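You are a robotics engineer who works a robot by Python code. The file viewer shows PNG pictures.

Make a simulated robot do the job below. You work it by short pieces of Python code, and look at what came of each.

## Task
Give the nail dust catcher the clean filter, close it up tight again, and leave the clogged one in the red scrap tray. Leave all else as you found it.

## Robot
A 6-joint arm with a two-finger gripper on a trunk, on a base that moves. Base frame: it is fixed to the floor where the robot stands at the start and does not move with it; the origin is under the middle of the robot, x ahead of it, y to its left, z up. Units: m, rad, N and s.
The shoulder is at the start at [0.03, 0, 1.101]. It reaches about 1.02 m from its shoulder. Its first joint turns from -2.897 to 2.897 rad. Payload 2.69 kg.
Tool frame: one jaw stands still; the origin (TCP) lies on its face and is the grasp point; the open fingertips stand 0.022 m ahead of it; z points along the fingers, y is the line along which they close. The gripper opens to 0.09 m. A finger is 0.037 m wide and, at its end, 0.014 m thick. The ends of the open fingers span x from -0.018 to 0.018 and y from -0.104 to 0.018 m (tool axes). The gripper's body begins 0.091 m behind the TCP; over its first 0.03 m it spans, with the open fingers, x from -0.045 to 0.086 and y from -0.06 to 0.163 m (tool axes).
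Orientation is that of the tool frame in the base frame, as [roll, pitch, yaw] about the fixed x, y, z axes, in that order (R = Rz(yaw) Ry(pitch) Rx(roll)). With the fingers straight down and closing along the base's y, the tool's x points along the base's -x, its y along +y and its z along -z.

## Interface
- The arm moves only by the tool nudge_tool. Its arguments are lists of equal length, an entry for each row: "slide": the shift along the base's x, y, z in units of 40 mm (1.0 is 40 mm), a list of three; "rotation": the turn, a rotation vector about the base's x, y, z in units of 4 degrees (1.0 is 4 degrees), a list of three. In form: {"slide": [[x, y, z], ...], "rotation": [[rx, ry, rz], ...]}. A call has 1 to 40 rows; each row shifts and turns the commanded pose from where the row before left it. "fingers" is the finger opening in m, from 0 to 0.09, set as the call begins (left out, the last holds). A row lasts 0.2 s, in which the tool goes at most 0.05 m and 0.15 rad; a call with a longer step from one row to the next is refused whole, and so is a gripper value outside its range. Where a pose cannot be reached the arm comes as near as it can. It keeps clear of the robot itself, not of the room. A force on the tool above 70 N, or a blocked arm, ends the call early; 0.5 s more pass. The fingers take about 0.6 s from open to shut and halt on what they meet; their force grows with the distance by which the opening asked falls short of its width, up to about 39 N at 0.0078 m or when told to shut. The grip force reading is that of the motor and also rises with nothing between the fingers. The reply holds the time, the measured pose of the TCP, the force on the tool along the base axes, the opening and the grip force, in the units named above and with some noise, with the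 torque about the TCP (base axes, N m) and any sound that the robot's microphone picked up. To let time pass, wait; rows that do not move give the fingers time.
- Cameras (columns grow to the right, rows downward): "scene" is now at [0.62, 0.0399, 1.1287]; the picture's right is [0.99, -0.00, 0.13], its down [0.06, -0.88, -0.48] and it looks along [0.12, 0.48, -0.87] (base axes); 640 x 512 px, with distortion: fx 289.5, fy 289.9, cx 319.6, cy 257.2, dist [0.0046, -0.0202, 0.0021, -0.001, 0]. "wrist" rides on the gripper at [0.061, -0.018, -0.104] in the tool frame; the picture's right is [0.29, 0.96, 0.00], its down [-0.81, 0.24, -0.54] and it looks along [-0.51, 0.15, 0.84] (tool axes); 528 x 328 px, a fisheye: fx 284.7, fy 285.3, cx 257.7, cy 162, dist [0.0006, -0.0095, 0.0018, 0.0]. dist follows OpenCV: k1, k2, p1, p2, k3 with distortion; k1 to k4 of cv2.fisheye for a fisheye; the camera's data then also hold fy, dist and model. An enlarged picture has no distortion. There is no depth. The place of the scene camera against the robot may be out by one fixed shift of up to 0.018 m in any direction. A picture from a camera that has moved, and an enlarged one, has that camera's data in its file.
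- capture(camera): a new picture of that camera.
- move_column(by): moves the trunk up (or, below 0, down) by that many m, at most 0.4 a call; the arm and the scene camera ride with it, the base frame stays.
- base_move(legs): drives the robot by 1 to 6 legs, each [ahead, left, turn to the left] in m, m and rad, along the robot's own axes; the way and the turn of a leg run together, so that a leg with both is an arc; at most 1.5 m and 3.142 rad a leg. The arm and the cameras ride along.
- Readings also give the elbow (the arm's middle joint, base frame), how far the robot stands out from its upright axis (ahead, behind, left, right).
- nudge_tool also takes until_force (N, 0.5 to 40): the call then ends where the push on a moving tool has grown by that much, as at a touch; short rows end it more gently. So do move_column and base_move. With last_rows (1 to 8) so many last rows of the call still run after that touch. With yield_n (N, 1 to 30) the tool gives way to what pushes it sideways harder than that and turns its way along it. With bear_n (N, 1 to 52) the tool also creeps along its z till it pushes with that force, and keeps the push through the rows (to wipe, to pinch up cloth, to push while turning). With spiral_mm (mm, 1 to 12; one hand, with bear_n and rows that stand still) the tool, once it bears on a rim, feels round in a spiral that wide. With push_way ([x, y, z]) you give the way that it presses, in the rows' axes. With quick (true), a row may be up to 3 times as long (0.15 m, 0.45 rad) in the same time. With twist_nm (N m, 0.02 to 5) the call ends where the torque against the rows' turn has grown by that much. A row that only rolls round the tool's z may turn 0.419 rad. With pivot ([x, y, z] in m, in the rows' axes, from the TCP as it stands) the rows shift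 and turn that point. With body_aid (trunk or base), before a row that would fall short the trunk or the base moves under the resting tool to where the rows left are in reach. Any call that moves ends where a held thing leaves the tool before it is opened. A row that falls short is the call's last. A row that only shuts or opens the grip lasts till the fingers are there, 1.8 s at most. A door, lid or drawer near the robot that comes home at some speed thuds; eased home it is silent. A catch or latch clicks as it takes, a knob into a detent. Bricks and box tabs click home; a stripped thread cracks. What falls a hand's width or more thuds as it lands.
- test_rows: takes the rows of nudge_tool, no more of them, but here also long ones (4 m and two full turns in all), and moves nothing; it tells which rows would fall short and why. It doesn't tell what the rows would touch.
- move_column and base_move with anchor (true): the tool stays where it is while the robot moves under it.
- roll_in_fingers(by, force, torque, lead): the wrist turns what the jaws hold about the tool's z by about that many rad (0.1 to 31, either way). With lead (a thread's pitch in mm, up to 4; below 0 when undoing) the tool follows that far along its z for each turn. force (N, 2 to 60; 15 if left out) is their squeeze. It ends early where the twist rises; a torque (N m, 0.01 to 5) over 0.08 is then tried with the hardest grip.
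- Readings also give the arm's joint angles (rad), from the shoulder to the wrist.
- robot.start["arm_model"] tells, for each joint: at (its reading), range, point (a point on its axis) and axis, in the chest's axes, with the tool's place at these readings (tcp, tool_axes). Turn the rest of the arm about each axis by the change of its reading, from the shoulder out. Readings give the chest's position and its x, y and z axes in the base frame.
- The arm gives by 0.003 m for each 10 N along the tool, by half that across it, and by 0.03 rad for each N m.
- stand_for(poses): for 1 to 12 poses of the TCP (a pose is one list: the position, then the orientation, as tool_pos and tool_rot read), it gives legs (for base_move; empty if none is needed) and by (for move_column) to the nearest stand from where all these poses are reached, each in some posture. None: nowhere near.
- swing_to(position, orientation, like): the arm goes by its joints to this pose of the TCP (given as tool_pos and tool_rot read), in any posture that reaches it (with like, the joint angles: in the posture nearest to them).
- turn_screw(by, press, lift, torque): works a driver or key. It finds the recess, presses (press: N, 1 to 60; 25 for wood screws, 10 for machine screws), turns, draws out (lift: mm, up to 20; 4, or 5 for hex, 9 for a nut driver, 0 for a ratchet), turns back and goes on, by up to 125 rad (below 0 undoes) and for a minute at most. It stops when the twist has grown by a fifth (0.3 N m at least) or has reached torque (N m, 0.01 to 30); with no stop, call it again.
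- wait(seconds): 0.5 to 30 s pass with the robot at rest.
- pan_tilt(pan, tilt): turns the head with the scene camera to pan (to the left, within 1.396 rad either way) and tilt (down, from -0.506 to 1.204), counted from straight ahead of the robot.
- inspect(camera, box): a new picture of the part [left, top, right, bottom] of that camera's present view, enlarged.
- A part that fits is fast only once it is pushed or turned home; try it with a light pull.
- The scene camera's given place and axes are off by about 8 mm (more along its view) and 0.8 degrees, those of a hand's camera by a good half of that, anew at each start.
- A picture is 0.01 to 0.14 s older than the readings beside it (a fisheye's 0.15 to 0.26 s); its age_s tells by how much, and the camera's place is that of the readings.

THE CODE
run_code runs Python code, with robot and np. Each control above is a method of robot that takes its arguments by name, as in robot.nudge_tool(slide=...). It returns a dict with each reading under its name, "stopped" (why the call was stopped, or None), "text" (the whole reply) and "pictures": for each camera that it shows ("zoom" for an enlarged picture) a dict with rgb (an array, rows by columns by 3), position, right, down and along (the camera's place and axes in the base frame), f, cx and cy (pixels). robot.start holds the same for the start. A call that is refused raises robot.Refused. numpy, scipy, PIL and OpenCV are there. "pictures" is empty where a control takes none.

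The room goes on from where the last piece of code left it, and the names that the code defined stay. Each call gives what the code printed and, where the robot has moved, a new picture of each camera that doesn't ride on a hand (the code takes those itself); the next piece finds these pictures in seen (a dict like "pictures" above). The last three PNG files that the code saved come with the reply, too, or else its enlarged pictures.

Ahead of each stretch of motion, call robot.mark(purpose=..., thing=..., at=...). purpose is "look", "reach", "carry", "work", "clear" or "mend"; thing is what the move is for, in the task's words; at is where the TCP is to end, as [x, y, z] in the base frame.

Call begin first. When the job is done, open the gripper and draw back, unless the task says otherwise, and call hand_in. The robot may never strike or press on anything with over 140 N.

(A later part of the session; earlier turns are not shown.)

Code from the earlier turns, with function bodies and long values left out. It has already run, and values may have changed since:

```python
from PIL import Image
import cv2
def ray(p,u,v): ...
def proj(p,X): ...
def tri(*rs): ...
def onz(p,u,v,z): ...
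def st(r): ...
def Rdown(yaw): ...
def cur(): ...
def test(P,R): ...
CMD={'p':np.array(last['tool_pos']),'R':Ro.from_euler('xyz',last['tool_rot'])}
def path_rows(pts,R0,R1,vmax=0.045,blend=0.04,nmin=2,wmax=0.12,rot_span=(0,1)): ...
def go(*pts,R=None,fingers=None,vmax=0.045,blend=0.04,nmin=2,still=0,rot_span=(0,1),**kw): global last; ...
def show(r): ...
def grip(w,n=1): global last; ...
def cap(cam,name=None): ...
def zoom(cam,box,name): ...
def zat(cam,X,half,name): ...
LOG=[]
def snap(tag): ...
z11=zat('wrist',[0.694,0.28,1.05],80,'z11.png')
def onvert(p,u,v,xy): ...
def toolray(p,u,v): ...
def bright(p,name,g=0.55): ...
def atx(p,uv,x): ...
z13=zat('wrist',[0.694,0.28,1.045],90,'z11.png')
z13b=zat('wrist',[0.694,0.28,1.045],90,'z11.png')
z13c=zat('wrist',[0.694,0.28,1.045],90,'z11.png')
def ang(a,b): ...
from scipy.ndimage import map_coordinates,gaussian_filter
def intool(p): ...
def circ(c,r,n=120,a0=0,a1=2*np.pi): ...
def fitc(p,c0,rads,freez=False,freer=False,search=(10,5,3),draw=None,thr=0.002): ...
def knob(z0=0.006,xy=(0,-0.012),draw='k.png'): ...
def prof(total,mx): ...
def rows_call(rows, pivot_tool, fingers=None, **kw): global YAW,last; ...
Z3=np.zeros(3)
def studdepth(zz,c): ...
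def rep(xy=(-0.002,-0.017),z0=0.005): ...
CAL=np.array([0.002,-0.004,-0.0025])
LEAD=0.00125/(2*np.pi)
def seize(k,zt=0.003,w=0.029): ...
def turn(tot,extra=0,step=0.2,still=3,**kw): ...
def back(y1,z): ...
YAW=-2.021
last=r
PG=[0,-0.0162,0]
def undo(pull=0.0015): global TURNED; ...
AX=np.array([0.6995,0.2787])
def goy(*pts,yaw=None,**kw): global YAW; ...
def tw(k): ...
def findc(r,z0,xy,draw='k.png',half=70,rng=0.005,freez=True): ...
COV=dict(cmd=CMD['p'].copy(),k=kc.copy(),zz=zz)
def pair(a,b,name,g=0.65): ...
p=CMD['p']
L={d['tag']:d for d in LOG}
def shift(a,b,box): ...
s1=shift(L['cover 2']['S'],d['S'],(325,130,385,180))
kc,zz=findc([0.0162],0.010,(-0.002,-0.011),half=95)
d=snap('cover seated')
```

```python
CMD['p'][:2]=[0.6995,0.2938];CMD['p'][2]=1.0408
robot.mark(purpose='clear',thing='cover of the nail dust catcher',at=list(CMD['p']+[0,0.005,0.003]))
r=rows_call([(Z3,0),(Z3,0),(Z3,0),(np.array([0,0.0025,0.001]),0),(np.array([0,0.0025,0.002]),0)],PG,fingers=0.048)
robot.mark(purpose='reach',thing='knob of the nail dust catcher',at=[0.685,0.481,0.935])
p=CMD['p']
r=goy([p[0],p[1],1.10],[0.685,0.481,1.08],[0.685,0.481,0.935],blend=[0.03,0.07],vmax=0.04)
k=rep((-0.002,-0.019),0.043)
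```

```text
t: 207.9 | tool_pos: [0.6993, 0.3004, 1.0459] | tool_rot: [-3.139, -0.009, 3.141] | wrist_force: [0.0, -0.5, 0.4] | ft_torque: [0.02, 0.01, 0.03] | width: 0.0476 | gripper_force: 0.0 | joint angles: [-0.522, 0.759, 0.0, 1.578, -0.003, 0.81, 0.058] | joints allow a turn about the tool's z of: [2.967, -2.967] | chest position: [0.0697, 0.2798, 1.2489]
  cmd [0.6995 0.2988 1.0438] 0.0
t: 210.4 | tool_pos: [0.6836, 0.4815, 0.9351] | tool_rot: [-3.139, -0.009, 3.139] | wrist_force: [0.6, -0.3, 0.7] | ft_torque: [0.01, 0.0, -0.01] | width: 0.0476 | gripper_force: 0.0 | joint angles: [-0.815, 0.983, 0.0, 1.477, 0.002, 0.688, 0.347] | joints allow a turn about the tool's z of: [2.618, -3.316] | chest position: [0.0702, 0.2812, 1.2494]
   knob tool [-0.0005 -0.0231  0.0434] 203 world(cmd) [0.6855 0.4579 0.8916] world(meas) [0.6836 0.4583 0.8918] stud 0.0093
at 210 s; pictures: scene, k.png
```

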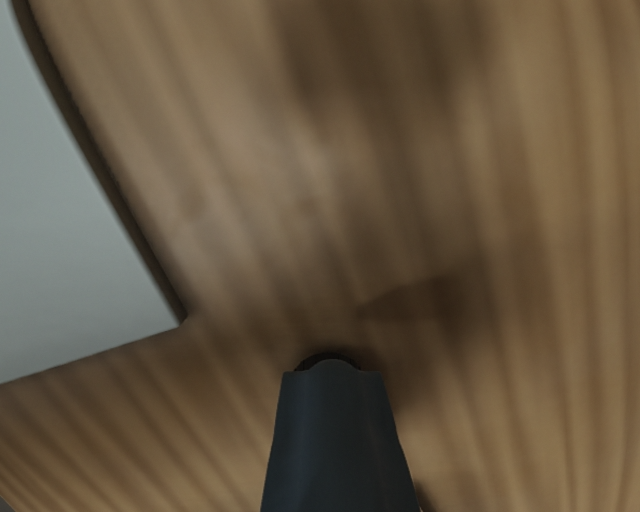

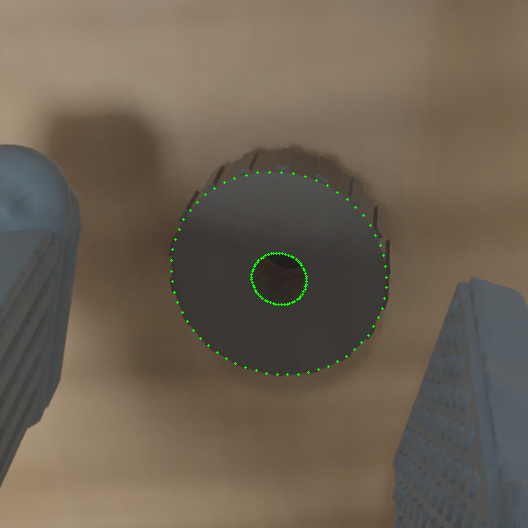

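```python
robot.mark(purpose='reach',thing='knob of the nail dust catcher',at=[0.685,0.4742,0.9025])
r=goy([0.685,0.480,0.9025],[0.685,0.4744,0.9025],blend=0.008,vmax=0.012)
k=rep((-0.002,-0.012),0.011)
if abs(k[0])<0.002 and abs(k[1]+0.0165)<0.002:
    r=grip(0.0275,5)
    k=rep((-0.002,-0.012),0.011)
```

```text
t: 211.9 | tool_pos: [0.6841, 0.4732, 0.904] | tool_rot: [-3.14, -0.009, 3.141] | wrist_force: [-0.1, 0.1, -0.3] | ft_torque: [-0.02, 0.01, 0.0] | width: 0.0476 | gripper_force: 0.1 | joint angles: [-0.805, 1.04, 0.0, 1.461, 0.003, 0.644, 0.337] | joints allow a turn about the tool's z of: [2.618, -3.316] | chest position: [0.0703, 0.2811, 1.2493]
   knob tool [ 0.0008 -0.0184  0.0101] 224 world(cmd) [0.6842 0.456  0.8924] world(meas) [0.6832 0.4548 0.8939] stud 0.0151
t: 213.4 | tool_pos: [0.6849, 0.4737, 0.9026] | tool_rot: [-3.139, -0.007, 3.139] | wrist_force: [-0.8, 0.8, 0.1] | mean force: [0.0, 0.15, 0.25] | ft_torque: [-0.01, -0.01, 0.01] | width: 0.0321 | gripper_force: 19.2 | joint angles: [-0.806, 1.04, 0.0, 1.464, 0.002, 0.642, 0.339] | joints allow a turn about the tool's z of: [2.618, -3.316] | chest position: [0.0703, 0.2813, 1.2493]
   knob tool [ 0.     -0.0161  0.0089] 224 world(cmd) [0.685  0.4583 0.8936] world(meas) [0.6848 0.4576 0.8937] stud 0.0148
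at 213 s; pictures: scene, k.png
```

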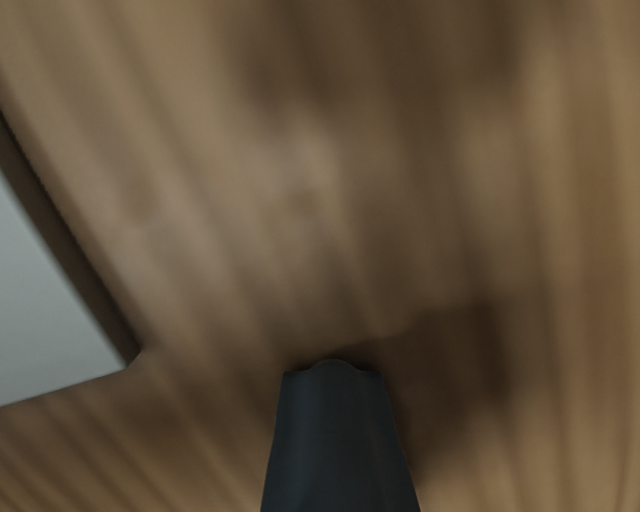

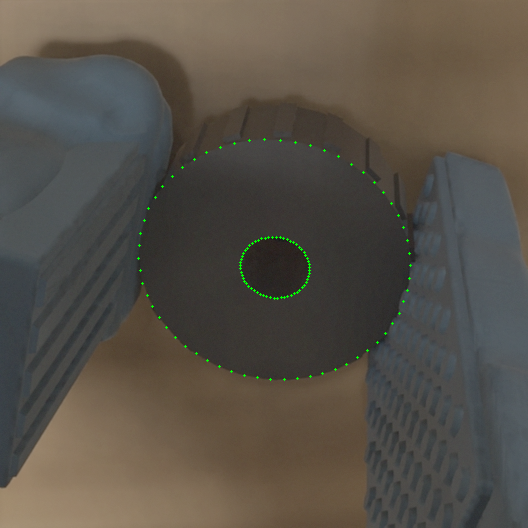

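```python
T=np.r_[AX,0]-Rdown(2.7).apply([0,-0.0161,0])
robot.mark(purpose='carry',thing='knob of the nail dust catcher',at=[T[0],T[1],1.065])
p=CMD['p']
r=goy([p[0],p[1],1.125],[T[0],T[1],1.125],[T[0],T[1],1.076],yaw=2.7,blend=[0.07,0.03],vmax=0.03,rot_span=(0.27,0.95))
k=rep((-0.002,-0.012),0.011)
kc,zz=findc([0.0412],0.068,(-0.002,-0.012),half=95,draw='a.png',freez=False)
for nm,zr,zt,kn in [('touch',z13b,0.0049,(-0.0031,-0.01305)),('mid',z11,0.039,(0,-0.02468))]:
    f=fitc(intool(zr),[kn[0],kn[1],zt+0.0385],[0.0412],freer=True,search=(8,4,2));print(nm,f[0][:2]-kn,f)
f=fitc(zz,kc-CAL,[0.0412],freer=True,search=(4,2));print(f[0][:2]-(k-CAL)[:2],f)
```

```text
t: 220.9 | tool_pos: [0.6919, 0.2641, 1.0772] | tool_rot: [-3.141, -0.007, -0.445] | wrist_force: [-0.8, 0.3, -1.2] | ft_torque: [0.01, 0.0, 0.02] | width: 0.0321 | gripper_force: 19.1 | joint angles: [-0.464, 0.688, 0.0, 1.614, -0.002, 0.829, -2.697] | joints allow a turn about the tool's z of: [5.585, -0.175] | chest position: [0.0711, 0.2786, 1.2493]
   knob tool [-0.0001 -0.0161  0.009 ] 223 world(cmd) [0.6994 0.2787 1.067 ] world(meas) [0.6988 0.2786 1.0682] stud 0.0136
   tool [ 0.0025 -0.0165  0.0655] 59 world(cmd) [0.7019 0.278  1.0105] world(meas) [0.7017 0.2778 1.0117]
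touch [7.8e-04 5.0e-05] (array([-0.00232, -0.013  ,  0.0434 ]), array([0.04081]), 57)
mid [0.00031 0.00014] (array([ 0.00031, -0.02454,  0.0775 ]), array([0.04077]), 102)
[ 0.00275 -0.0004 ] (array([ 0.00069, -0.01249,  0.068  ]), array([0.04102]), 74)
at 221 s; pictures: scene, k.png, a.png
```

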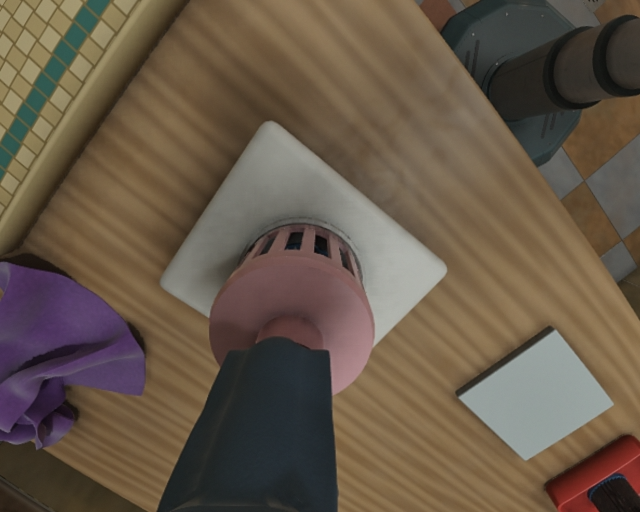

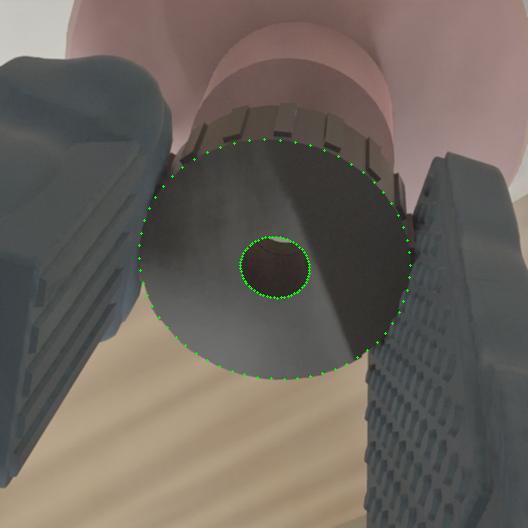

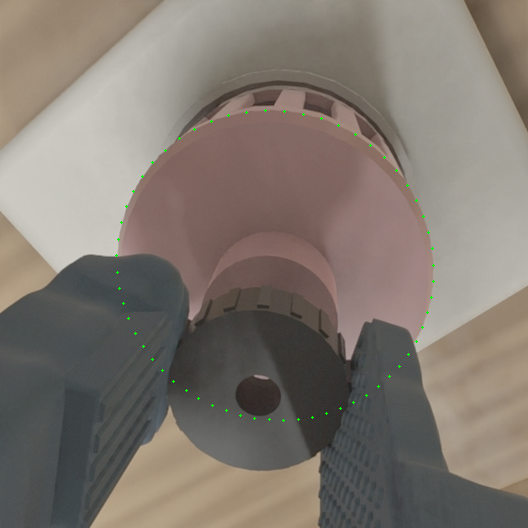

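```python
kk=knob(0.011,(-0.002,-0.012));q=kk[2]
for zt in (0.043,0.0445,0.046):
    f=fitc(q,[0,-0.0122,zt],[0.0162],search=(10,6,3,2),draw='a.png');print(zt,f[0][:2]-kk[0][:2],f[2])
```

```text
0.043 [ 0.00153 -0.00023] 74
0.0445 [ 0.00107 -0.00028] 76
0.046 [ 0.00063 -0.00024] 88
at 221 s; pictures: k.png, a.png
```

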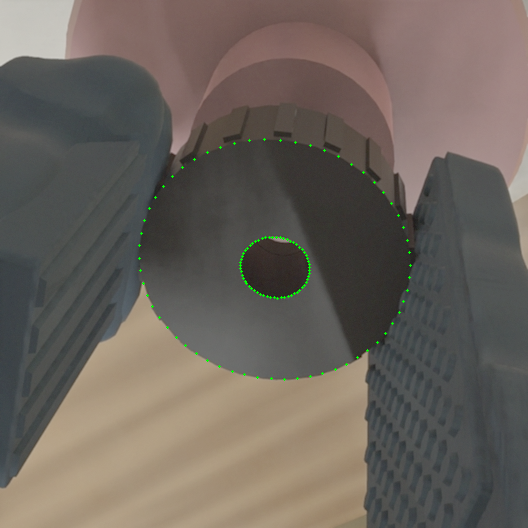

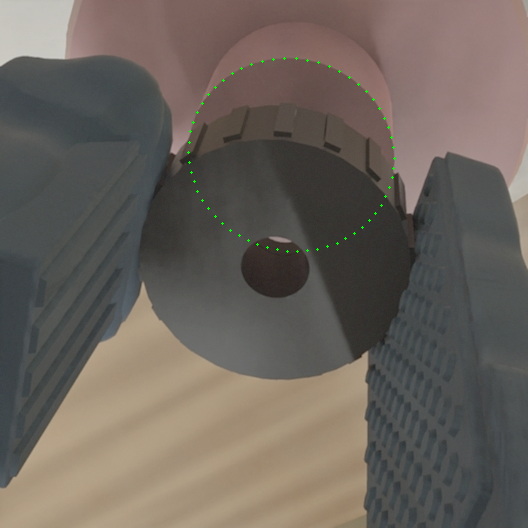

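```python
sh=Rdown(YAW).apply([0.0008,-0.00025,0]);T2=CMD['p']+sh
robot.mark(purpose='carry',thing='knob of the nail dust catcher',at=[T2[0],T2[1],1.064])
r=goy([T2[0],T2[1],1.073],[T2[0],T2[1],1.0622],vmax=0.002,blend=0.002,until_force=7,still=3)
if r['stopped']: CMD['p'][:2]=T2[:2]
k=rep((-0.002,-0.012),0.011)
```

```text
t: 223.7 | tool_pos: [0.6927, 0.2644, 1.0639] | tool_rot: [-3.139, -0.006, -0.444] | wrist_force: [-1.3, 2.5, 3.6] | mean force: [-1.56, 2.36, 2.18] | ft_torque: [0.0, 0.01, 0.01] | width: 0.0315 | gripper_force: 18.5 | joint angles: [-0.464, 0.71, 0.0, 1.613, 0.0, 0.81, -2.7] | joints allow a turn about the tool's z of: [5.585, -0.175] | chest position: [0.0708, 0.279, 1.2493]
   knob tool [-0.0006 -0.016   0.0094] 223 world(cmd) [0.6998 0.2787 1.0528] world(meas) [0.6991 0.2791 1.0545] stud 0.0145
at 224 s; pictures: scene, k.png
```

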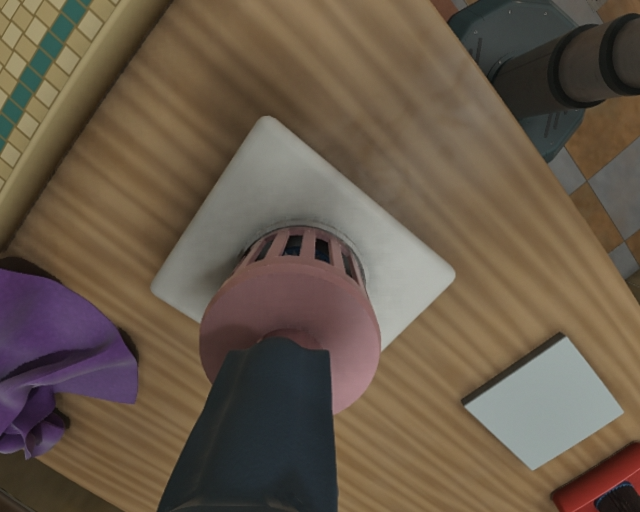

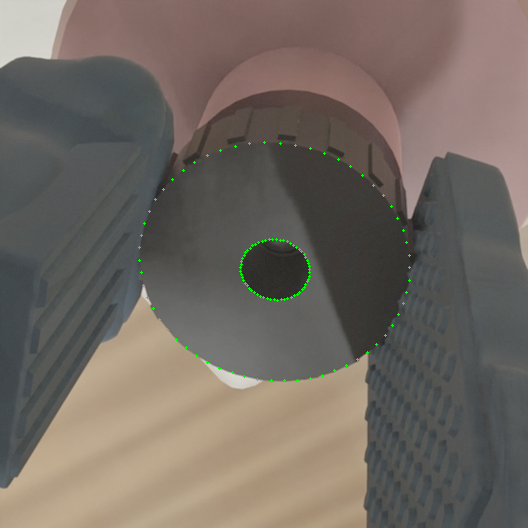

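```python
PG=[0,-0.0161,0];PO=[0,-0.0211,0]
tot=-5.4;ws=prof(tot,0.18);sh=np.array([-0.0007,0.0004,0])
rows=[(np.array([0,0,(LEAD*tot-0.0003)*w])+(sh/3 if i<3 else 0),tot*w) for i,w in enumerate(ws)]+[(Z3,0)]*3
robot.mark(purpose='work',thing='knob of the nail dust catcher',at=list(np.r_[AX,1.061]-Rdown(-2.7).apply(PG)))
y0=YAW
r=rows_call(rows,PG,quick=True,twist_nm=0.2)
ON=y0-YAW
k=rep((-0.002,-0.012),0.011)
```

```text
t: 231.0 | tool_pos: [0.7067, 0.2657, 1.0611] | tool_rot: [-3.138, -0.004, 0.438] | wrist_force: [1.4, 2.8, -1.5] | mean force: [1.9, 3.14, -0.43] | ft_torque: [-0.03, 0.01, 0.0] | width: 0.0315 | gripper_force: 17.0 | joint angles: [-0.463, 0.738, 0.0, 1.56, 0.007, 0.838, 2.697] | joints allow a turn about the tool's z of: [0.175, -5.585] | chest position: [0.0717, 0.2807, 1.2498]
  cmd [0.7065 0.2644 1.0608] -2.7
   knob tool [-0.0007 -0.0159  0.0093] 218 world(cmd) [0.6991 0.2785 1.0516] world(meas) [0.6993 0.2798 1.0519] stud 0.0146
at 231 s; pictures: scene, k.png
```

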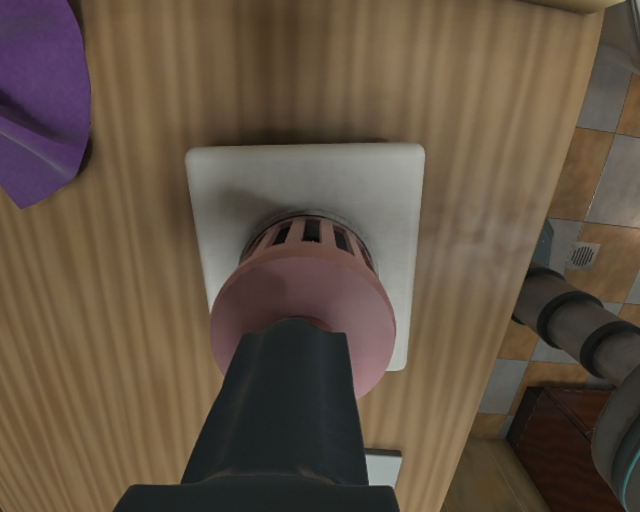

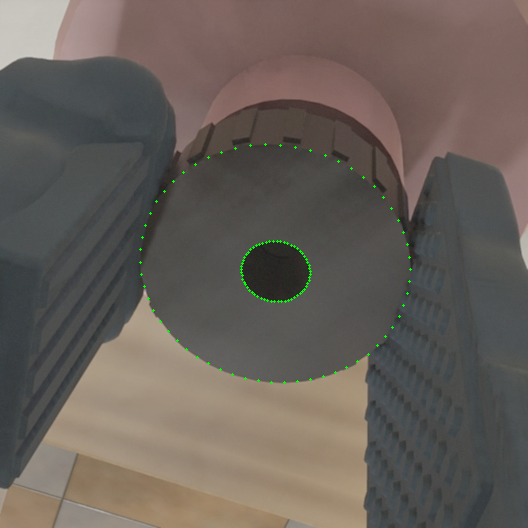

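```python
AX=np.array([0.6996,0.2790]);PG=[0,-0.0162,0];PO=[0,-0.0212,0]
def doup(tw_=0.2):
    global ON
    z=1.0543-ON*LEAD+0.0062
    robot.mark(purpose='work',thing='knob of the nail dust catcher',at=list(np.r_[AX,z-0.001]-Rdown(-2.7).apply(PG)))
    back(2.7,z)
    tot=-5.4;ws=prof(tot,0.2)
    rows=[(Z3,0)]*4+[(np.array([0,0,LEAD*tot*w]),tot*w) for w in ws]+[(Z3,0)]*2
    r=rows_call(rows,PG,fingers=0.028,quick=True,twist_nm=tw_);ON+=2.7-YAW
    k=rep((-0.002,-0.012),0.008);print(ON);return r,k
for i in range(2):
    r,k=doup()
    if r['stopped'] or np.linalg.norm(r['mean force'])>4.5 or abs(k[0])>0.003 or not 0.003<k[2]<0.010: break
```

```text
t: 237.2 | tool_pos: [0.6927, 0.2635, 1.0611] | tool_rot: [-3.141, -0.008, -0.442] | wrist_force: [-0.1, 0.0, 0.7] | ft_torque: [-0.02, 0.01, 0.0] | width: 0.0424 | gripper_force: 0.1 | joint angles: [-0.464, 0.712, 0.0, 1.618, -0.005, 0.801, -2.697] | joints allow a turn about the tool's z of: [5.585, -0.175] | chest position: [0.0712, 0.2802, 1.2498]
  cmd [0.6927 0.2644 1.0594] 2.7
t: 245.5 | tool_pos: [0.7062, 0.2648, 1.0597] | tool_rot: [3.14, -0.006, 0.444] | wrist_force: [0.8, 1.5, -0.5] | mean force: [-0.01, 1.13, 0.09] | ft_torque: [0.0, -0.01, 0.02] | width: 0.0321 | gripper_force: 18.7 | joint angles: [-0.464, 0.74, 0.0, 1.564, 0.002, 0.827, 2.695] | joints allow a turn about the tool's z of: [0.175, -5.585] | chest position: [0.0714, 0.2804, 1.2498]
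  cmd [0.7065 0.2644 1.0584] -2.7
   knob tool [-0.0001 -0.016   0.0078] 227 world(cmd) [0.6996 0.2788 1.0506] world(meas) [0.6992 0.2792 1.0519] stud 0.0145
10.800000000000004
t: 251.7 | tool_pos: [0.6926, 0.2643, 1.0623] | tool_rot: [3.14, -0.001, -0.442] | wrist_force: [-0.7, -0.2, -0.7] | ft_torque: [0.01, 0.04, -0.03] | width: 0.0426 | gripper_force: 0.0 | joint angles: [-0.464, 0.716, 0.0, 1.609, -0.003, 0.812, -2.698] | joints allow a turn about the tool's z of: [5.585, -0.175] | chest position: [0.0696, 0.279, 1.2492]
  cmd [0.6927 0.2644 1.0584] 2.7
t: 259.0 | tool_pos: [0.7078, 0.2648, 1.0596] | tool_rot: [3.141, -0.002, 0.437] | wrist_force: [1.4, 3.1, 0.4] | mean force: [0.95, 3.36, -0.06] | ft_torque: [0.04, -0.02, 0.02] | width: 0.0326 | gripper_force: 22.6 | joint angles: [-0.464, 0.744, 0.0, 1.559, -0.002, 0.834, 2.705] | joints allow a turn about the tool's z of: [0.175, -5.585] | chest position: [0.0708, 0.2784, 1.2495]
  cmd [0.7065 0.2644 1.0573] -2.7
   knob tool [-0.0006 -0.0163  0.0086] 221 world(cmd) [0.699  0.2788 1.0487] world(meas) [0.7004 0.2793 1.051 ] stud 0.0141
16.200000000000003
at 259 s; pictures: scene, k.png
```

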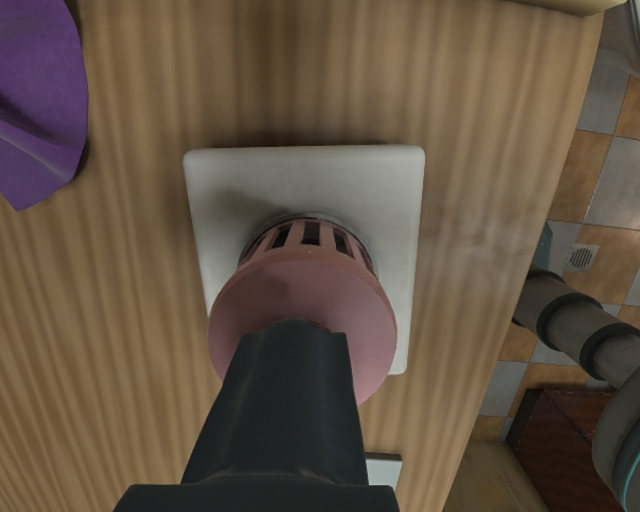

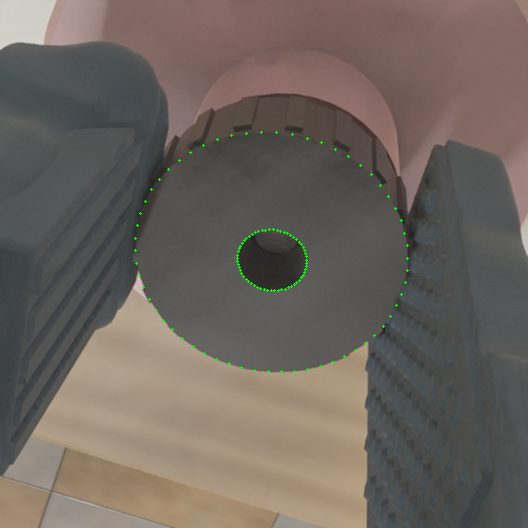

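```python
def studdepth(zz,c):
    g=gaussian_filter(zz['rgb'].astype(float).mean(2),1);best=[]
    for d in np.arange(0.004,0.0115,0.00005):
        a=proj(zz,circ(c+[0,0,d],0.0030,15,np.pi-0.45,np.pi+0.25));b=proj(zz,circ(c+[0,0,d],0.0034,15,np.pi-0.45,np.pi+0.25))
        best.append(((map_coordinates(g,[a[:,1],a[:,0]],order=1)-map_coordinates(g,[b[:,1],b[:,0]],order=1)).mean(),round(d,5)))
    return max(best)
kk=knob(0.011,(-0.002,-0.012));print(studdepth(kk[2],kk[0]))
print('start',studdepth(intool(z13c),np.array([-0.00276,-0.012,0.00608])))
def boxang(S=None):
    S=S or cap('scene')
    xs=np.arange(-0.13,0.13,0.0005);X,Y=np.meshgrid(xs+0.70,xs+0.278)
    uv=proj(S,np.stack([X.ravel(),Y.ravel(),np.full(X.size,0.925)],1))
    im=S['rgb'].astype(float);sat=(im[...,0]-im[...,2])/(im.sum(2)+1)
    T=map_coordinates(sat,[uv[:,1],uv[:,0]],order=1,mode='nearest').reshape(X.shape)
    gy,gx=np.gradient(gaussian_filter(T,1.5));best=[]
    for a in np.arange(-10,50,0.25):
        s=0
        for b in (a,a+90):
            n=np.array([np.cos(np.radians(b)),np.sin(np.radians(b))]);d=((X-0.7)*n[0]+(Y-0.278)*n[1]);h=np.histogram(d,bins=np.arange(-0.11,0.11,0.001),weights=gx*n[0]+gy*n[1])[0];s+=(h**4).sum()
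        best.append((s,a))
    return max(best)[1]
print('box heading',boxang(),'start',boxang(L['grip']['S']),'after undo',boxang(L['cover gripped']['S']))
```

```text
(np.float64(3.529731594429547), np.float64(0.00825))
start (np.float64(11.616074943896068), np.float64(0.00645))
box heading 26.0 start 19.5 after undo 26.25
at 259 s; pictures: k.png
```

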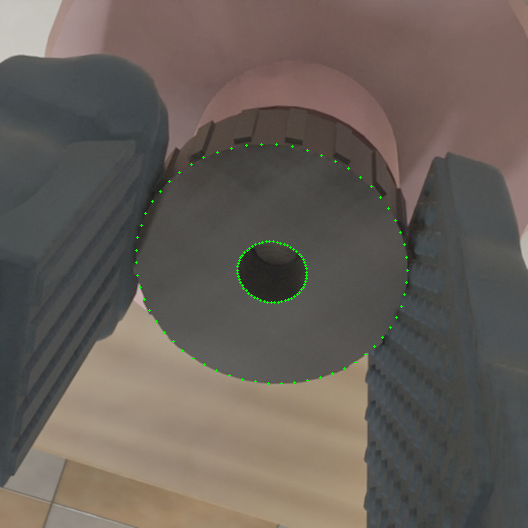

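```python
r,k=doup()
print('box',boxang())
```

```text
t: 264.8 | tool_pos: [0.6931, 0.2642, 1.0607] | tool_rot: [3.14, -0.001, -0.445] | wrist_force: [-1.2, 0.6, -0.3] | ft_torque: [0.0, -0.02, 0.01] | width: 0.0432 | gripper_force: 0.1 | joint angles: [-0.464, 0.716, 0.0, 1.611, -0.003, 0.81, -2.698] | joints allow a turn about the tool's z of: [5.585, -0.175] | chest position: [0.0703, 0.2779, 1.2495]
  cmd [0.6927 0.2644 1.0573] 2.7
t: 272.5 | tool_pos: [0.7078, 0.265, 1.0606] | tool_rot: [3.137, -0.01, 0.442] | wrist_force: [0.3, -1.3, -0.4] | mean force: [0.84, -1.32, 0.54] | ft_torque: [0.01, -0.03, -0.04] | width: 0.0327 | gripper_force: 22.4 | joint angles: [-0.464, 0.74, 0.0, 1.566, 0.0, 0.824, 2.697] | joints allow a turn about the tool's z of: [0.175, -5.585] | chest position: [0.0719, 0.2789, 1.248]
  cmd [0.7065 0.2644 1.0562] -2.7
   knob tool [-0.0001 -0.0164  0.0098] 226 world(cmd) [0.6994 0.2792 1.0464] world(meas) [0.7008 0.2798 1.0508] stud 0.0071
21.60000000000001
box 26.0
at 273 s; pictures: scene, k.png
```

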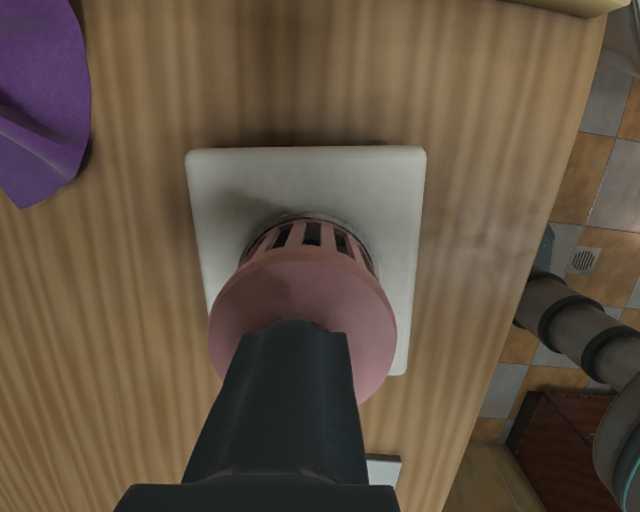

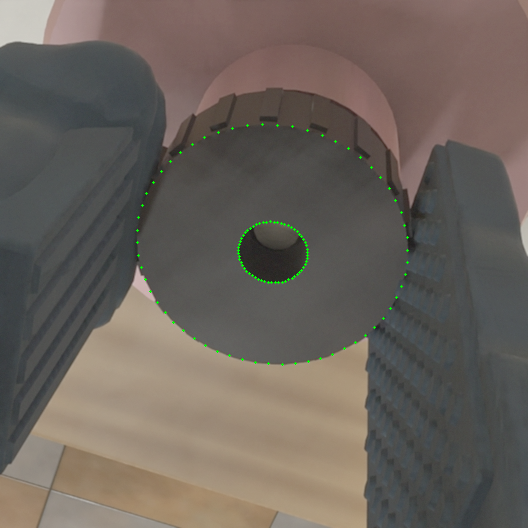

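```python
CMD['p'][2]=1.0600;AX=np.array([0.6998,0.2790])
robot.mark(purpose='work',thing='knob of the nail dust catcher',at=list(np.r_[AX,1.0555]-Rdown(-0.6).apply(PG)))
back(2.7,1.056)
k=rep((-0.002,-0.012),0.008)
steps=[0.05,0.1]+[0.148]*12+[0.1]+[0.07]*21
rows=[(Z3,0)]*4+[(np.array([0,0,-LEAD*a]),-a) for a in steps]
if abs(k[0])<0.002 and 0.004<k[2]<0.009:
    r=rows_call(rows,PG,fingers=0.025,twist_nm=0.18);ON+=2.7-YAW
    k=rep((-0.002,-0.012),0.008);print(ON,'box',boxang())
```

```text
t: 278.5 | tool_pos: [0.6932, 0.2631, 1.0572] | tool_rot: [3.14, -0.004, -0.446] | wrist_force: [0.1, -0.1, 0.2] | ft_torque: [-0.05, 0.0, -0.02] | width: 0.0429 | gripper_force: 0.0 | joint angles: [-0.464, 0.721, 0.0, 1.614, -0.003, 0.799, -2.695] | joints allow a turn about the tool's z of: [5.585, -0.175] | chest position: [0.0716, 0.2791, 1.248]
  cmd [0.6929 0.2644 1.056 ] 2.7
   knob tool [-0.0008 -0.0175  0.0071] 219 world(cmd) [0.6997 0.2805 1.0489] world(meas) [0.7001 0.2792 1.0501] stud 0.00695
t: 287.3 | tool_pos: [0.7123, 0.2902, 1.0558] | tool_rot: [3.138, -0.009, 2.346] | wrist_force: [-2.0, 5.1, 0.2] | ft_torque: [0.06, 0.03, 0.06] | width: 0.0326 | gripper_force: 38.3 | joint angles: [-0.503, 0.763, 0.0, 1.534, 0.012, 0.845, 0.824] | joints allow a turn about the tool's z of: [2.094, -3.84] | chest position: [0.0704, 0.2798, 1.249]
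  cmd [0.7114 0.2903 1.0553] -0.796
   knob tool [-0.0006 -0.0163  0.0065] 222 world(cmd) [0.7001 0.2785 1.0488] world(meas) [0.701  0.2784 1.0493] stud 0.00635
25.096000000000007 box 26.25
at 287 s; pictures: scene, k.png
```

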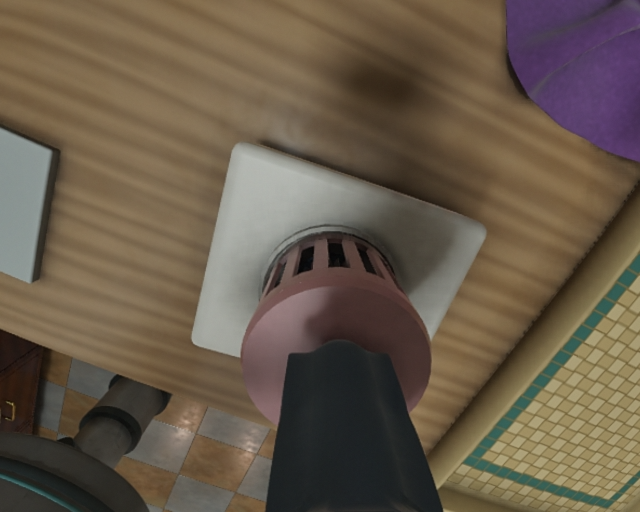

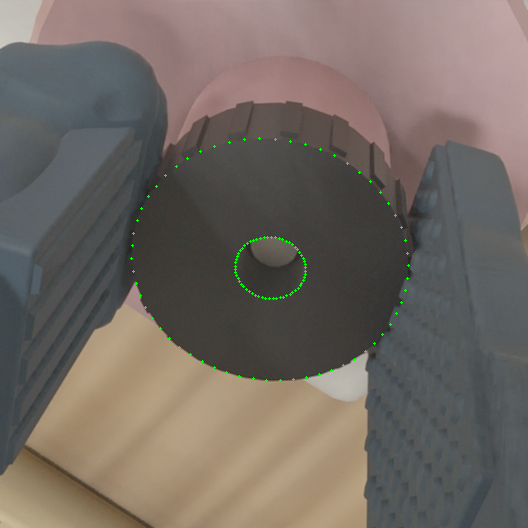

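```python
def axt(r):
    F=np.array(r.get('mean force',r['wrist_force']));c=Rdown(YAW).apply(PG);return round(float(r['ft_torque'][2]-np.cross(c,F)[2]),3)
def tighten(a,sh=Z3,tw_=0.6):
    global ON
    n=max(2,int(np.ceil(a/0.04)));y0=YAW
    r=rows_call([(np.array(sh)/n,-a/n)]*n+[(Z3,0)]*2,PG,twist_nm=tw_);ON+=y0-YAW
    t=axt(r);b=boxang();print('  >> on',round(ON,2),'torque',t,'box',b);return r,t,b
robot.mark(purpose='work',thing='knob of the nail dust catcher',at=list(np.r_[AX,1.0555]-Rdown(-1.3).apply(PG)))
r,t,b=tighten(0.16,[-0.0004,0.0013,0])
```

```text
t: 288.5 | tool_pos: [0.7138, 0.2871, 1.0563] | tool_rot: [3.138, -0.009, 2.188] | wrist_force: [1.1, -2.5, 0.0] | mean force: [0.7, -1.92, 0.18] | ft_torque: [-0.01, -0.12, 0.24] | width: 0.0326 | gripper_force: 38.7 | joint angles: [-0.501, 0.764, 0.0, 1.529, 0.01, 0.846, 0.981] | joints allow a turn about the tool's z of: [1.92, -4.014] | chest position: [0.0713, 0.2785, 1.2497]
  cmd [0.7126 0.2896 1.0553] -0.956
  >> on 25.26 torque 0.208 box 26.5
at 289 s; pictures: scene
```

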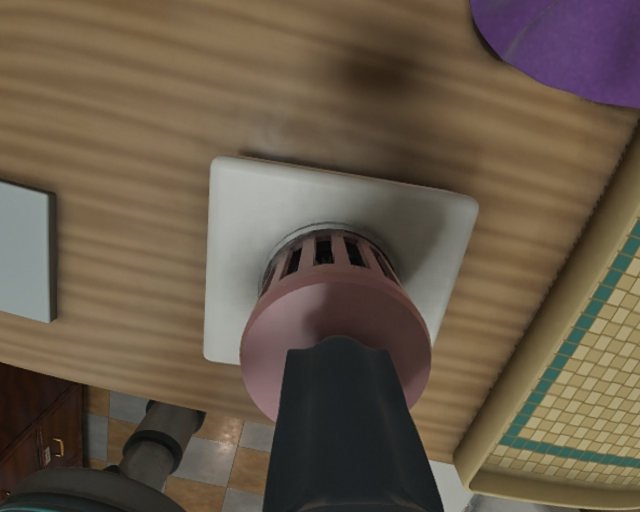

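```python
r,t,b=tighten(0.24,[0,-0.0003,0])
if not r['stopped'] and b>24.5 and t<0.45:
    r,t,b=tighten(0.2)
k=rep((-0.002,-0.012),0.008)
```

```text
t: 290.2 | tool_pos: [0.7139, 0.2862, 1.0559] | tool_rot: [3.138, -0.008, 1.948] | wrist_force: [1.4, 3.6, -0.7] | mean force: [1.0, 2.57, -0.36] | ft_torque: [0.11, -0.07, 0.19] | width: 0.0319 | gripper_force: 37.5 | joint angles: [-0.496, 0.768, 0.0, 1.524, 0.012, 0.85, 1.213] | joints allow a turn about the tool's z of: [1.745, -4.189] | chest position: [0.0705, 0.2811, 1.2488]
  cmd [0.7145 0.2859 1.0553] -1.196
  >> on 25.5 torque 0.223 box 26.5
t: 291.9 | tool_pos: [0.716, 0.2836, 1.0566] | tool_rot: [3.141, -0.009, 1.745] | wrist_force: [-2.8, 1.6, 1.0] | mean force: [-2.61, 1.72, 0.31] | ft_torque: [0.07, -0.2, 0.07] | width: 0.0308 | gripper_force: 23.4 | joint angles: [-0.49, 0.77, 0.0, 1.52, 0.012, 0.85, 1.412] | joints allow a turn about the tool's z of: [1.571, -4.363] | chest position: [0.0692, 0.2798, 1.2508]
  cmd [0.7154 0.2828 1.0553] -1.396
  >> on 25.7 torque 0.105 box 26.25
   knob tool [-0.0016 -0.0155  0.0066] 213 world(cmd) [0.7003 0.2786 1.0487] world(meas) [0.701  0.2794 1.05  ] stud 0.0063
at 292 s; pictures: scene, k.png
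```

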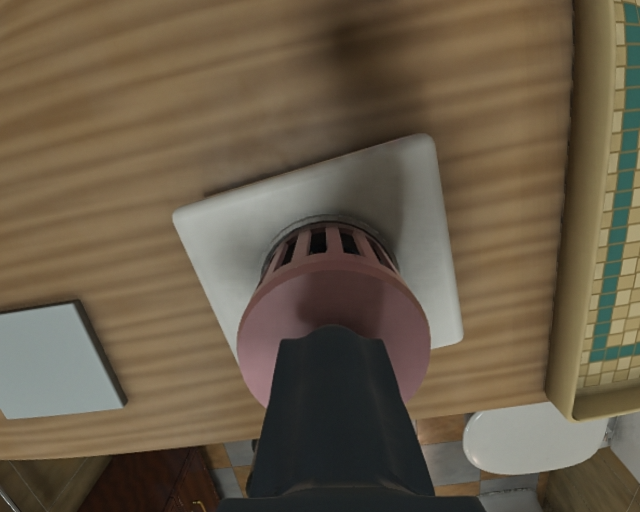

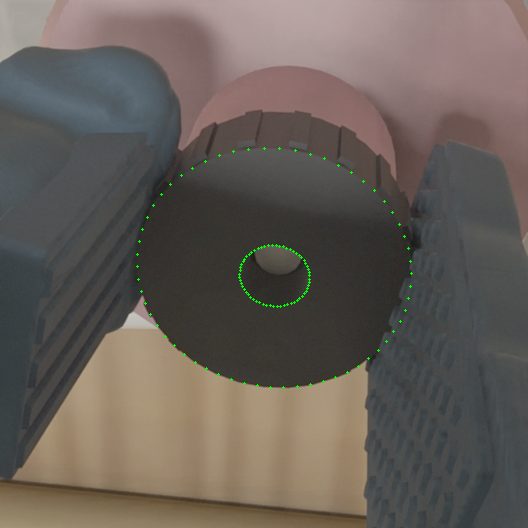

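```python
def band(kk):
    c,_,zz=kk;g=np.sqrt(zz['rgb'].astype(float).mean(2));rows=[]
    for dz in np.arange(-0.001,0.013,0.0002):
        a=proj(zz,circ(c+[0,0,dz],0.0178,560,np.radians(-70),np.radians(70)));rows.append(map_coordinates(g,[a[:,1],a[:,0]],order=1))
    B=np.array(rows);B=B-gaussian_filter(B,(0,25));return np.clip(128+B*110,0,255).astype(np.uint8)
B=[band(knob(0.009,(-0.003,-0.012)))]
robot.mark(purpose='work',thing='knob of the nail dust catcher',at=list(np.r_[AX,1.0555]-Rdown(-1.55).apply(PG)))
r=rows_call([(Z3,0)]*2+[(Z3,-0.07)]*2,PG,fingers=0.0,twist_nm=0.6);ON+=0.14
print('torque',axt(r),'box',boxang())
kk=knob(0.009,(-0.003,-0.012));print(kk[0]+CAL);B.append(band(kk))
Image.fromarray(np.vstack(B)).resize((1120,140*len(B))).save('a.png')
```

```text
t: 293.2 | tool_pos: [0.7152, 0.2814, 1.0555] | tool_rot: [3.137, -0.011, 1.623] | wrist_force: [-2.1, 4.2, -0.1] | ft_torque: [0.16, -0.33, 0.46] | width: 0.0306 | gripper_force: 38.0 | joint angles: [-0.489, 0.766, 0.0, 1.525, 0.014, 0.841, 1.532] | joints allow a turn about the tool's z of: [1.396, -4.538] | chest position: [0.0695, 0.2802, 1.2508]
  cmd [0.7156 0.2806 1.0553] -1.536
torque 0.529 box 25.75
[-0.00227 -0.01555  0.00647]
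at 293 s; pictures: scene, k.png, a.png
```

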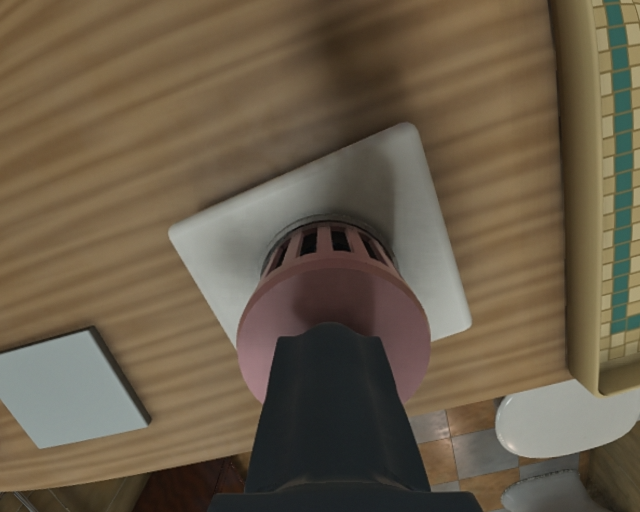

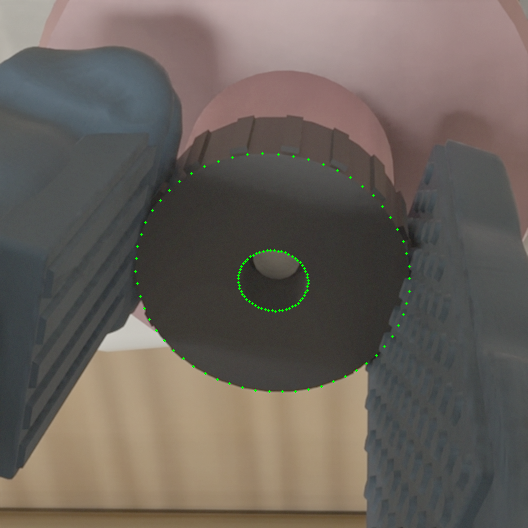

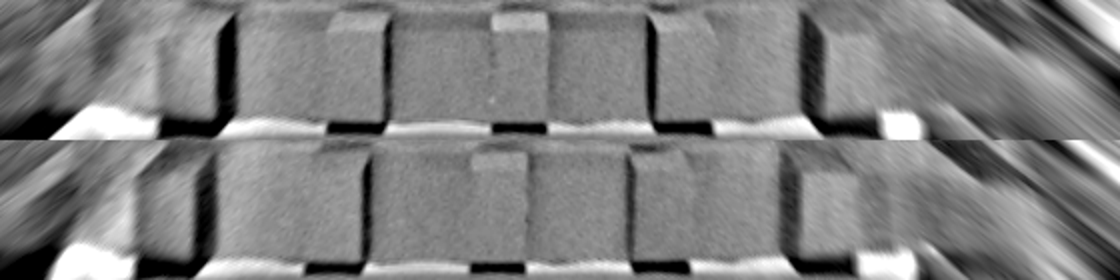

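```python
robot.mark(purpose='work',thing='knob of the nail dust catcher',at=list(np.r_[AX,1.0555]-Rdown(-1.66).apply(PG)))
y0=last['tool_rot'][2]
r=rows_call([(np.array([-0.00015,0.0003,0]),-0.06)]*2,PG,twist_nm=0.4);ON+=0.12
print('torque',axt(r),'box',boxang(),'hand turned',np.degrees(y0-r['tool_rot'][2]))
kk=knob(0.009,(-0.003,-0.012));print(kk[0]+CAL,studdepth(kk[2],kk[0]));B.append(band(kk))
Image.fromarray(np.vstack(B)).resize((1120,140*len(B))).save('a.png')
```

```text
t: 294.0 | tool_pos: [0.7166, 0.2814, 1.0574] | tool_rot: [3.134, -0.01, 1.496] | wrist_force: [0.3, 2.2, -0.4] | ft_torque: [0.27, -0.33, 0.48] | width: 0.0308 | gripper_force: 38.1 | joint angles: [-0.487, 0.764, 0.0, 1.529, 0.01, 0.836, 1.656] | joints allow a turn about the tool's z of: [1.222, -4.538] | chest position: [0.0697, 0.2801, 1.2508]
  cmd [0.7152 0.2792 1.0553] -1.656
torque 0.516 box 25.75 hand turned 7.276563998161455
[-0.00246 -0.01562  0.00656] (np.float64(9.036509205171694), np.float64(0.00625))
at 294 s; pictures: scene, k.png, a.png
```

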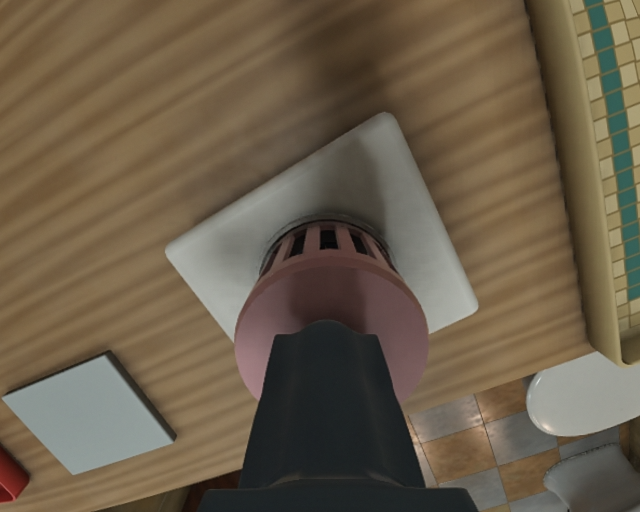

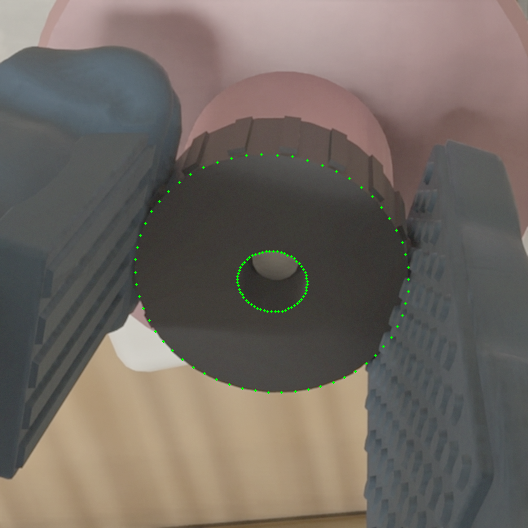

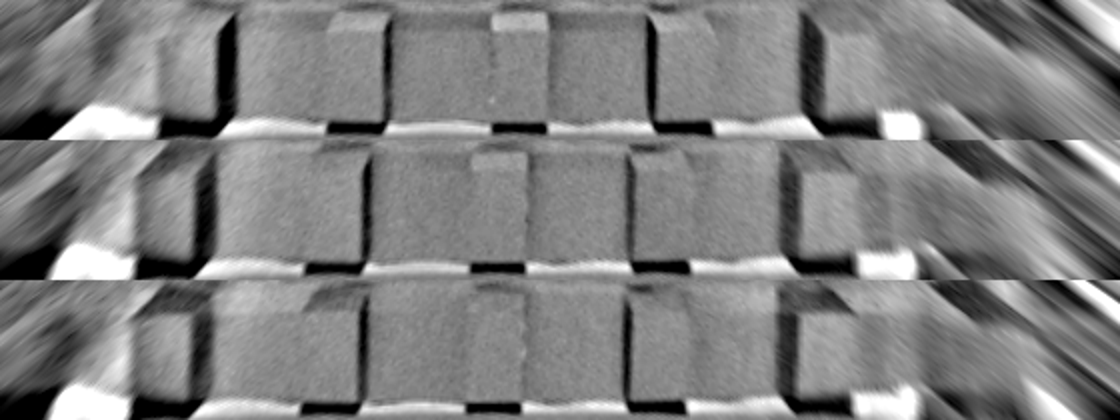

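```python
def depth2(zz,c):
    c=fitc(zz,c,[0.0175,0.00447],freez=True,search=(3,2))[0]
    g=gaussian_filter(zz['rgb'].astype(float).mean(2),0.7);ds=np.arange(0.005,0.0085,0.00002);v=[]
    for d in ds:
        a=proj(zz,circ(c+[0,0,d],0.0032,40,np.pi-0.6,np.pi+0.4));v.append(map_coordinates(g,[a[:,1],a[:,0]],order=3).mean())
    gr=np.gradient(gaussian_filter(np.array(v),4));return round(ds[gr.argmax()],5)
print('as found',[depth2(intool(z),c) for z,c in [(z11,(0,-0.02468,0.039)),(z13,(-0.00206,-0.02089,0.006)),(z13b,(-0.003,-0.01305,0.0047)),(z13c,(-0.00276,-0.012,0.00608))]])
out=[]
for h in (50,60,70,90):
    u,v=proj(intool(cap('wrist')),kk[0])[0];z=intool(zoom('wrist',[u-h,v-h,u+h,v+h],'k.png'));out.append(depth2(z,kk[0]))
print('now',out)
pair(z13c,z,'k.png',0.55)
print(last['text'])
```

```text
as found [np.float64(0.00632), np.float64(0.0063), np.float64(0.00632), np.float64(0.00638)]
now [np.float64(0.00622), np.float64(0.00622), np.float64(0.00618), np.float64(0.0062)]
t: 294.0
tool_pos: [0.7166, 0.2814, 1.0574]
tool_rot: [3.134, -0.01, 1.496]
wrist_force: [0.3, 2.2, -0.4]
ft_torque: [0.27, -0.33, 0.48]
width: 0.0308
gripper_force: 38.1
joint angles: [-0.487, 0.764, 0.0, 1.529, 0.01, 0.836, 1.656]
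elbow: [0.4012, 0.2745, 1.5147]
joints allow a turn about the tool's z of: [1.222, -4.538]
trunk travel left (down, up): [-0.319, 0.221]
robot x, y, heading: [0.066, 0.2757, -0.461]
stands out: [0.699, 0.27, 0.379, 0.27]
chest position: [0.0697, 0.2801, 1.2508]
chest axes: [[0.893, -0.45, -0.0032], [0.45, 0.893, -0.002], [0.0038, 0.0004, 1.0]]
head pan, tilt: [0.0, 0.33]
at 294 s; pictures: k.png
```

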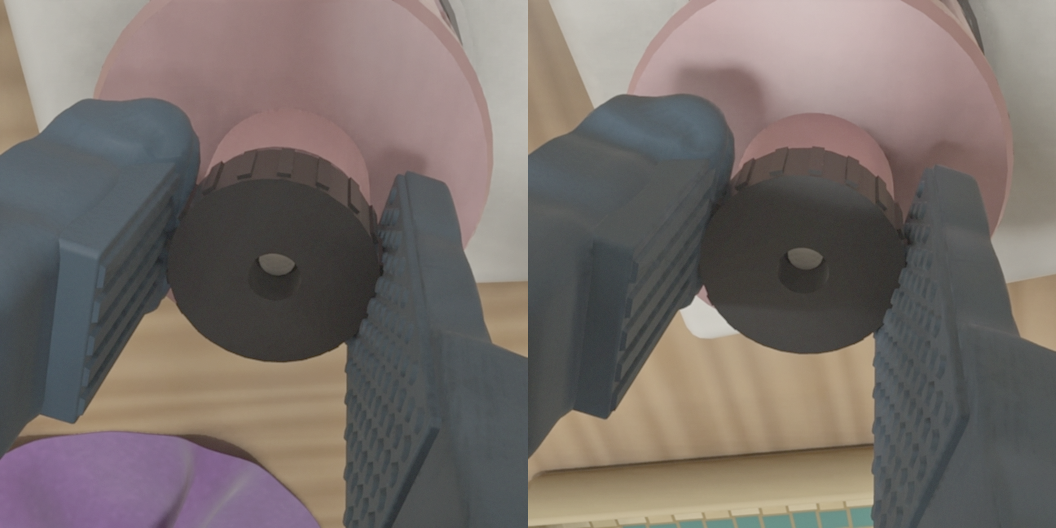

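```python
sh=Rdown(YAW).apply([0,0.005,0])
robot.mark(purpose='clear',thing='knob of the nail dust catcher',at=list(CMD['p']+sh))
r=rows_call([(Z3,0)]*3+[(sh/2,0)]*2,PG,fingers=0.055)
kk=knob(0.008,(-0.003,-0.017));print(kk[0]+CAL,depth2(kk[2],kk[0]),'box',boxang())
```

```text
t: 295.9 | tool_pos: [0.72, 0.2786, 1.0571] | tool_rot: [-3.138, -0.01, 1.488] | wrist_force: [-0.1, -1.2, -0.4] | ft_torque: [0.0, 0.02, 0.0] | width: 0.0548 | gripper_force: 0.0 | joint angles: [-0.485, 0.778, 0.0, 1.499, 0.01, 0.862, 1.665] | joints allow a turn about the tool's z of: [1.222, -4.538] | chest position: [0.0696, 0.2795, 1.2508]
  cmd [0.7202 0.2788 1.0553] -1.656
[-0.00199 -0.01968  0.00647] 0.00622 box 25.75
at 296 s; pictures: scene, k.png
```

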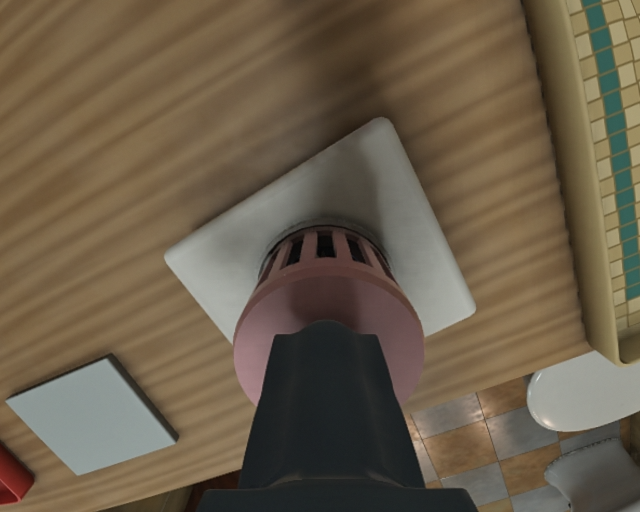

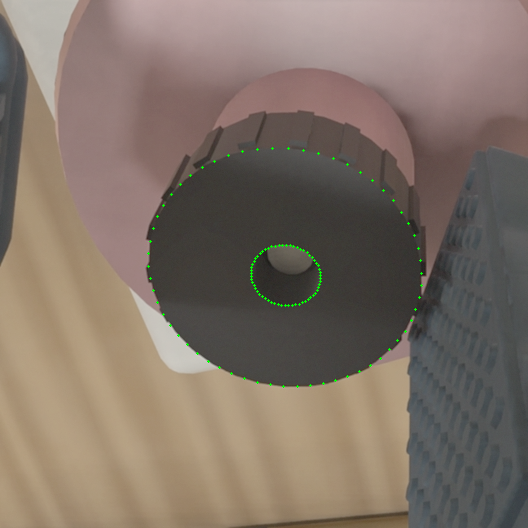

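```python
robot.mark(purpose='clear',thing='nail dust catcher',at=[0.50,0.46,1.20])
p=CMD['p']
r=goy([p[0],p[1],1.17],[0.50,0.46,1.20],yaw=0.0,blend=0.06,vmax=0.035,fingers=0.09,rot_span=(0.15,1))
cap('wrist','w1.png')
a=zat('scene',[0.70,0.278,0.98],62,'a.png');bright(a,'a.png',0.7)
b=zat('wrist',[0.477,0.748,0.91],55,'b.png')
```

```text
t: 300.1 | tool_pos: [0.5021, 0.4603, 1.2021] | tool_rot: [-3.136, -0.01, 3.137] | wrist_force: [-0.2, 0.0, 0.2] | ft_torque: [-0.02, 0.0, -0.05] | width: 0.0896 | gripper_force: 0.1 | joint angles: [-0.911, 0.225, 0.0, 1.995, 0.0, 0.93, 0.449] | joints allow a turn about the tool's z of: [2.443, -3.316] | chest position: [0.0688, 0.2805, 1.2501]
at 300 s; pictures: scene, w1.png, a.png, b.png
```

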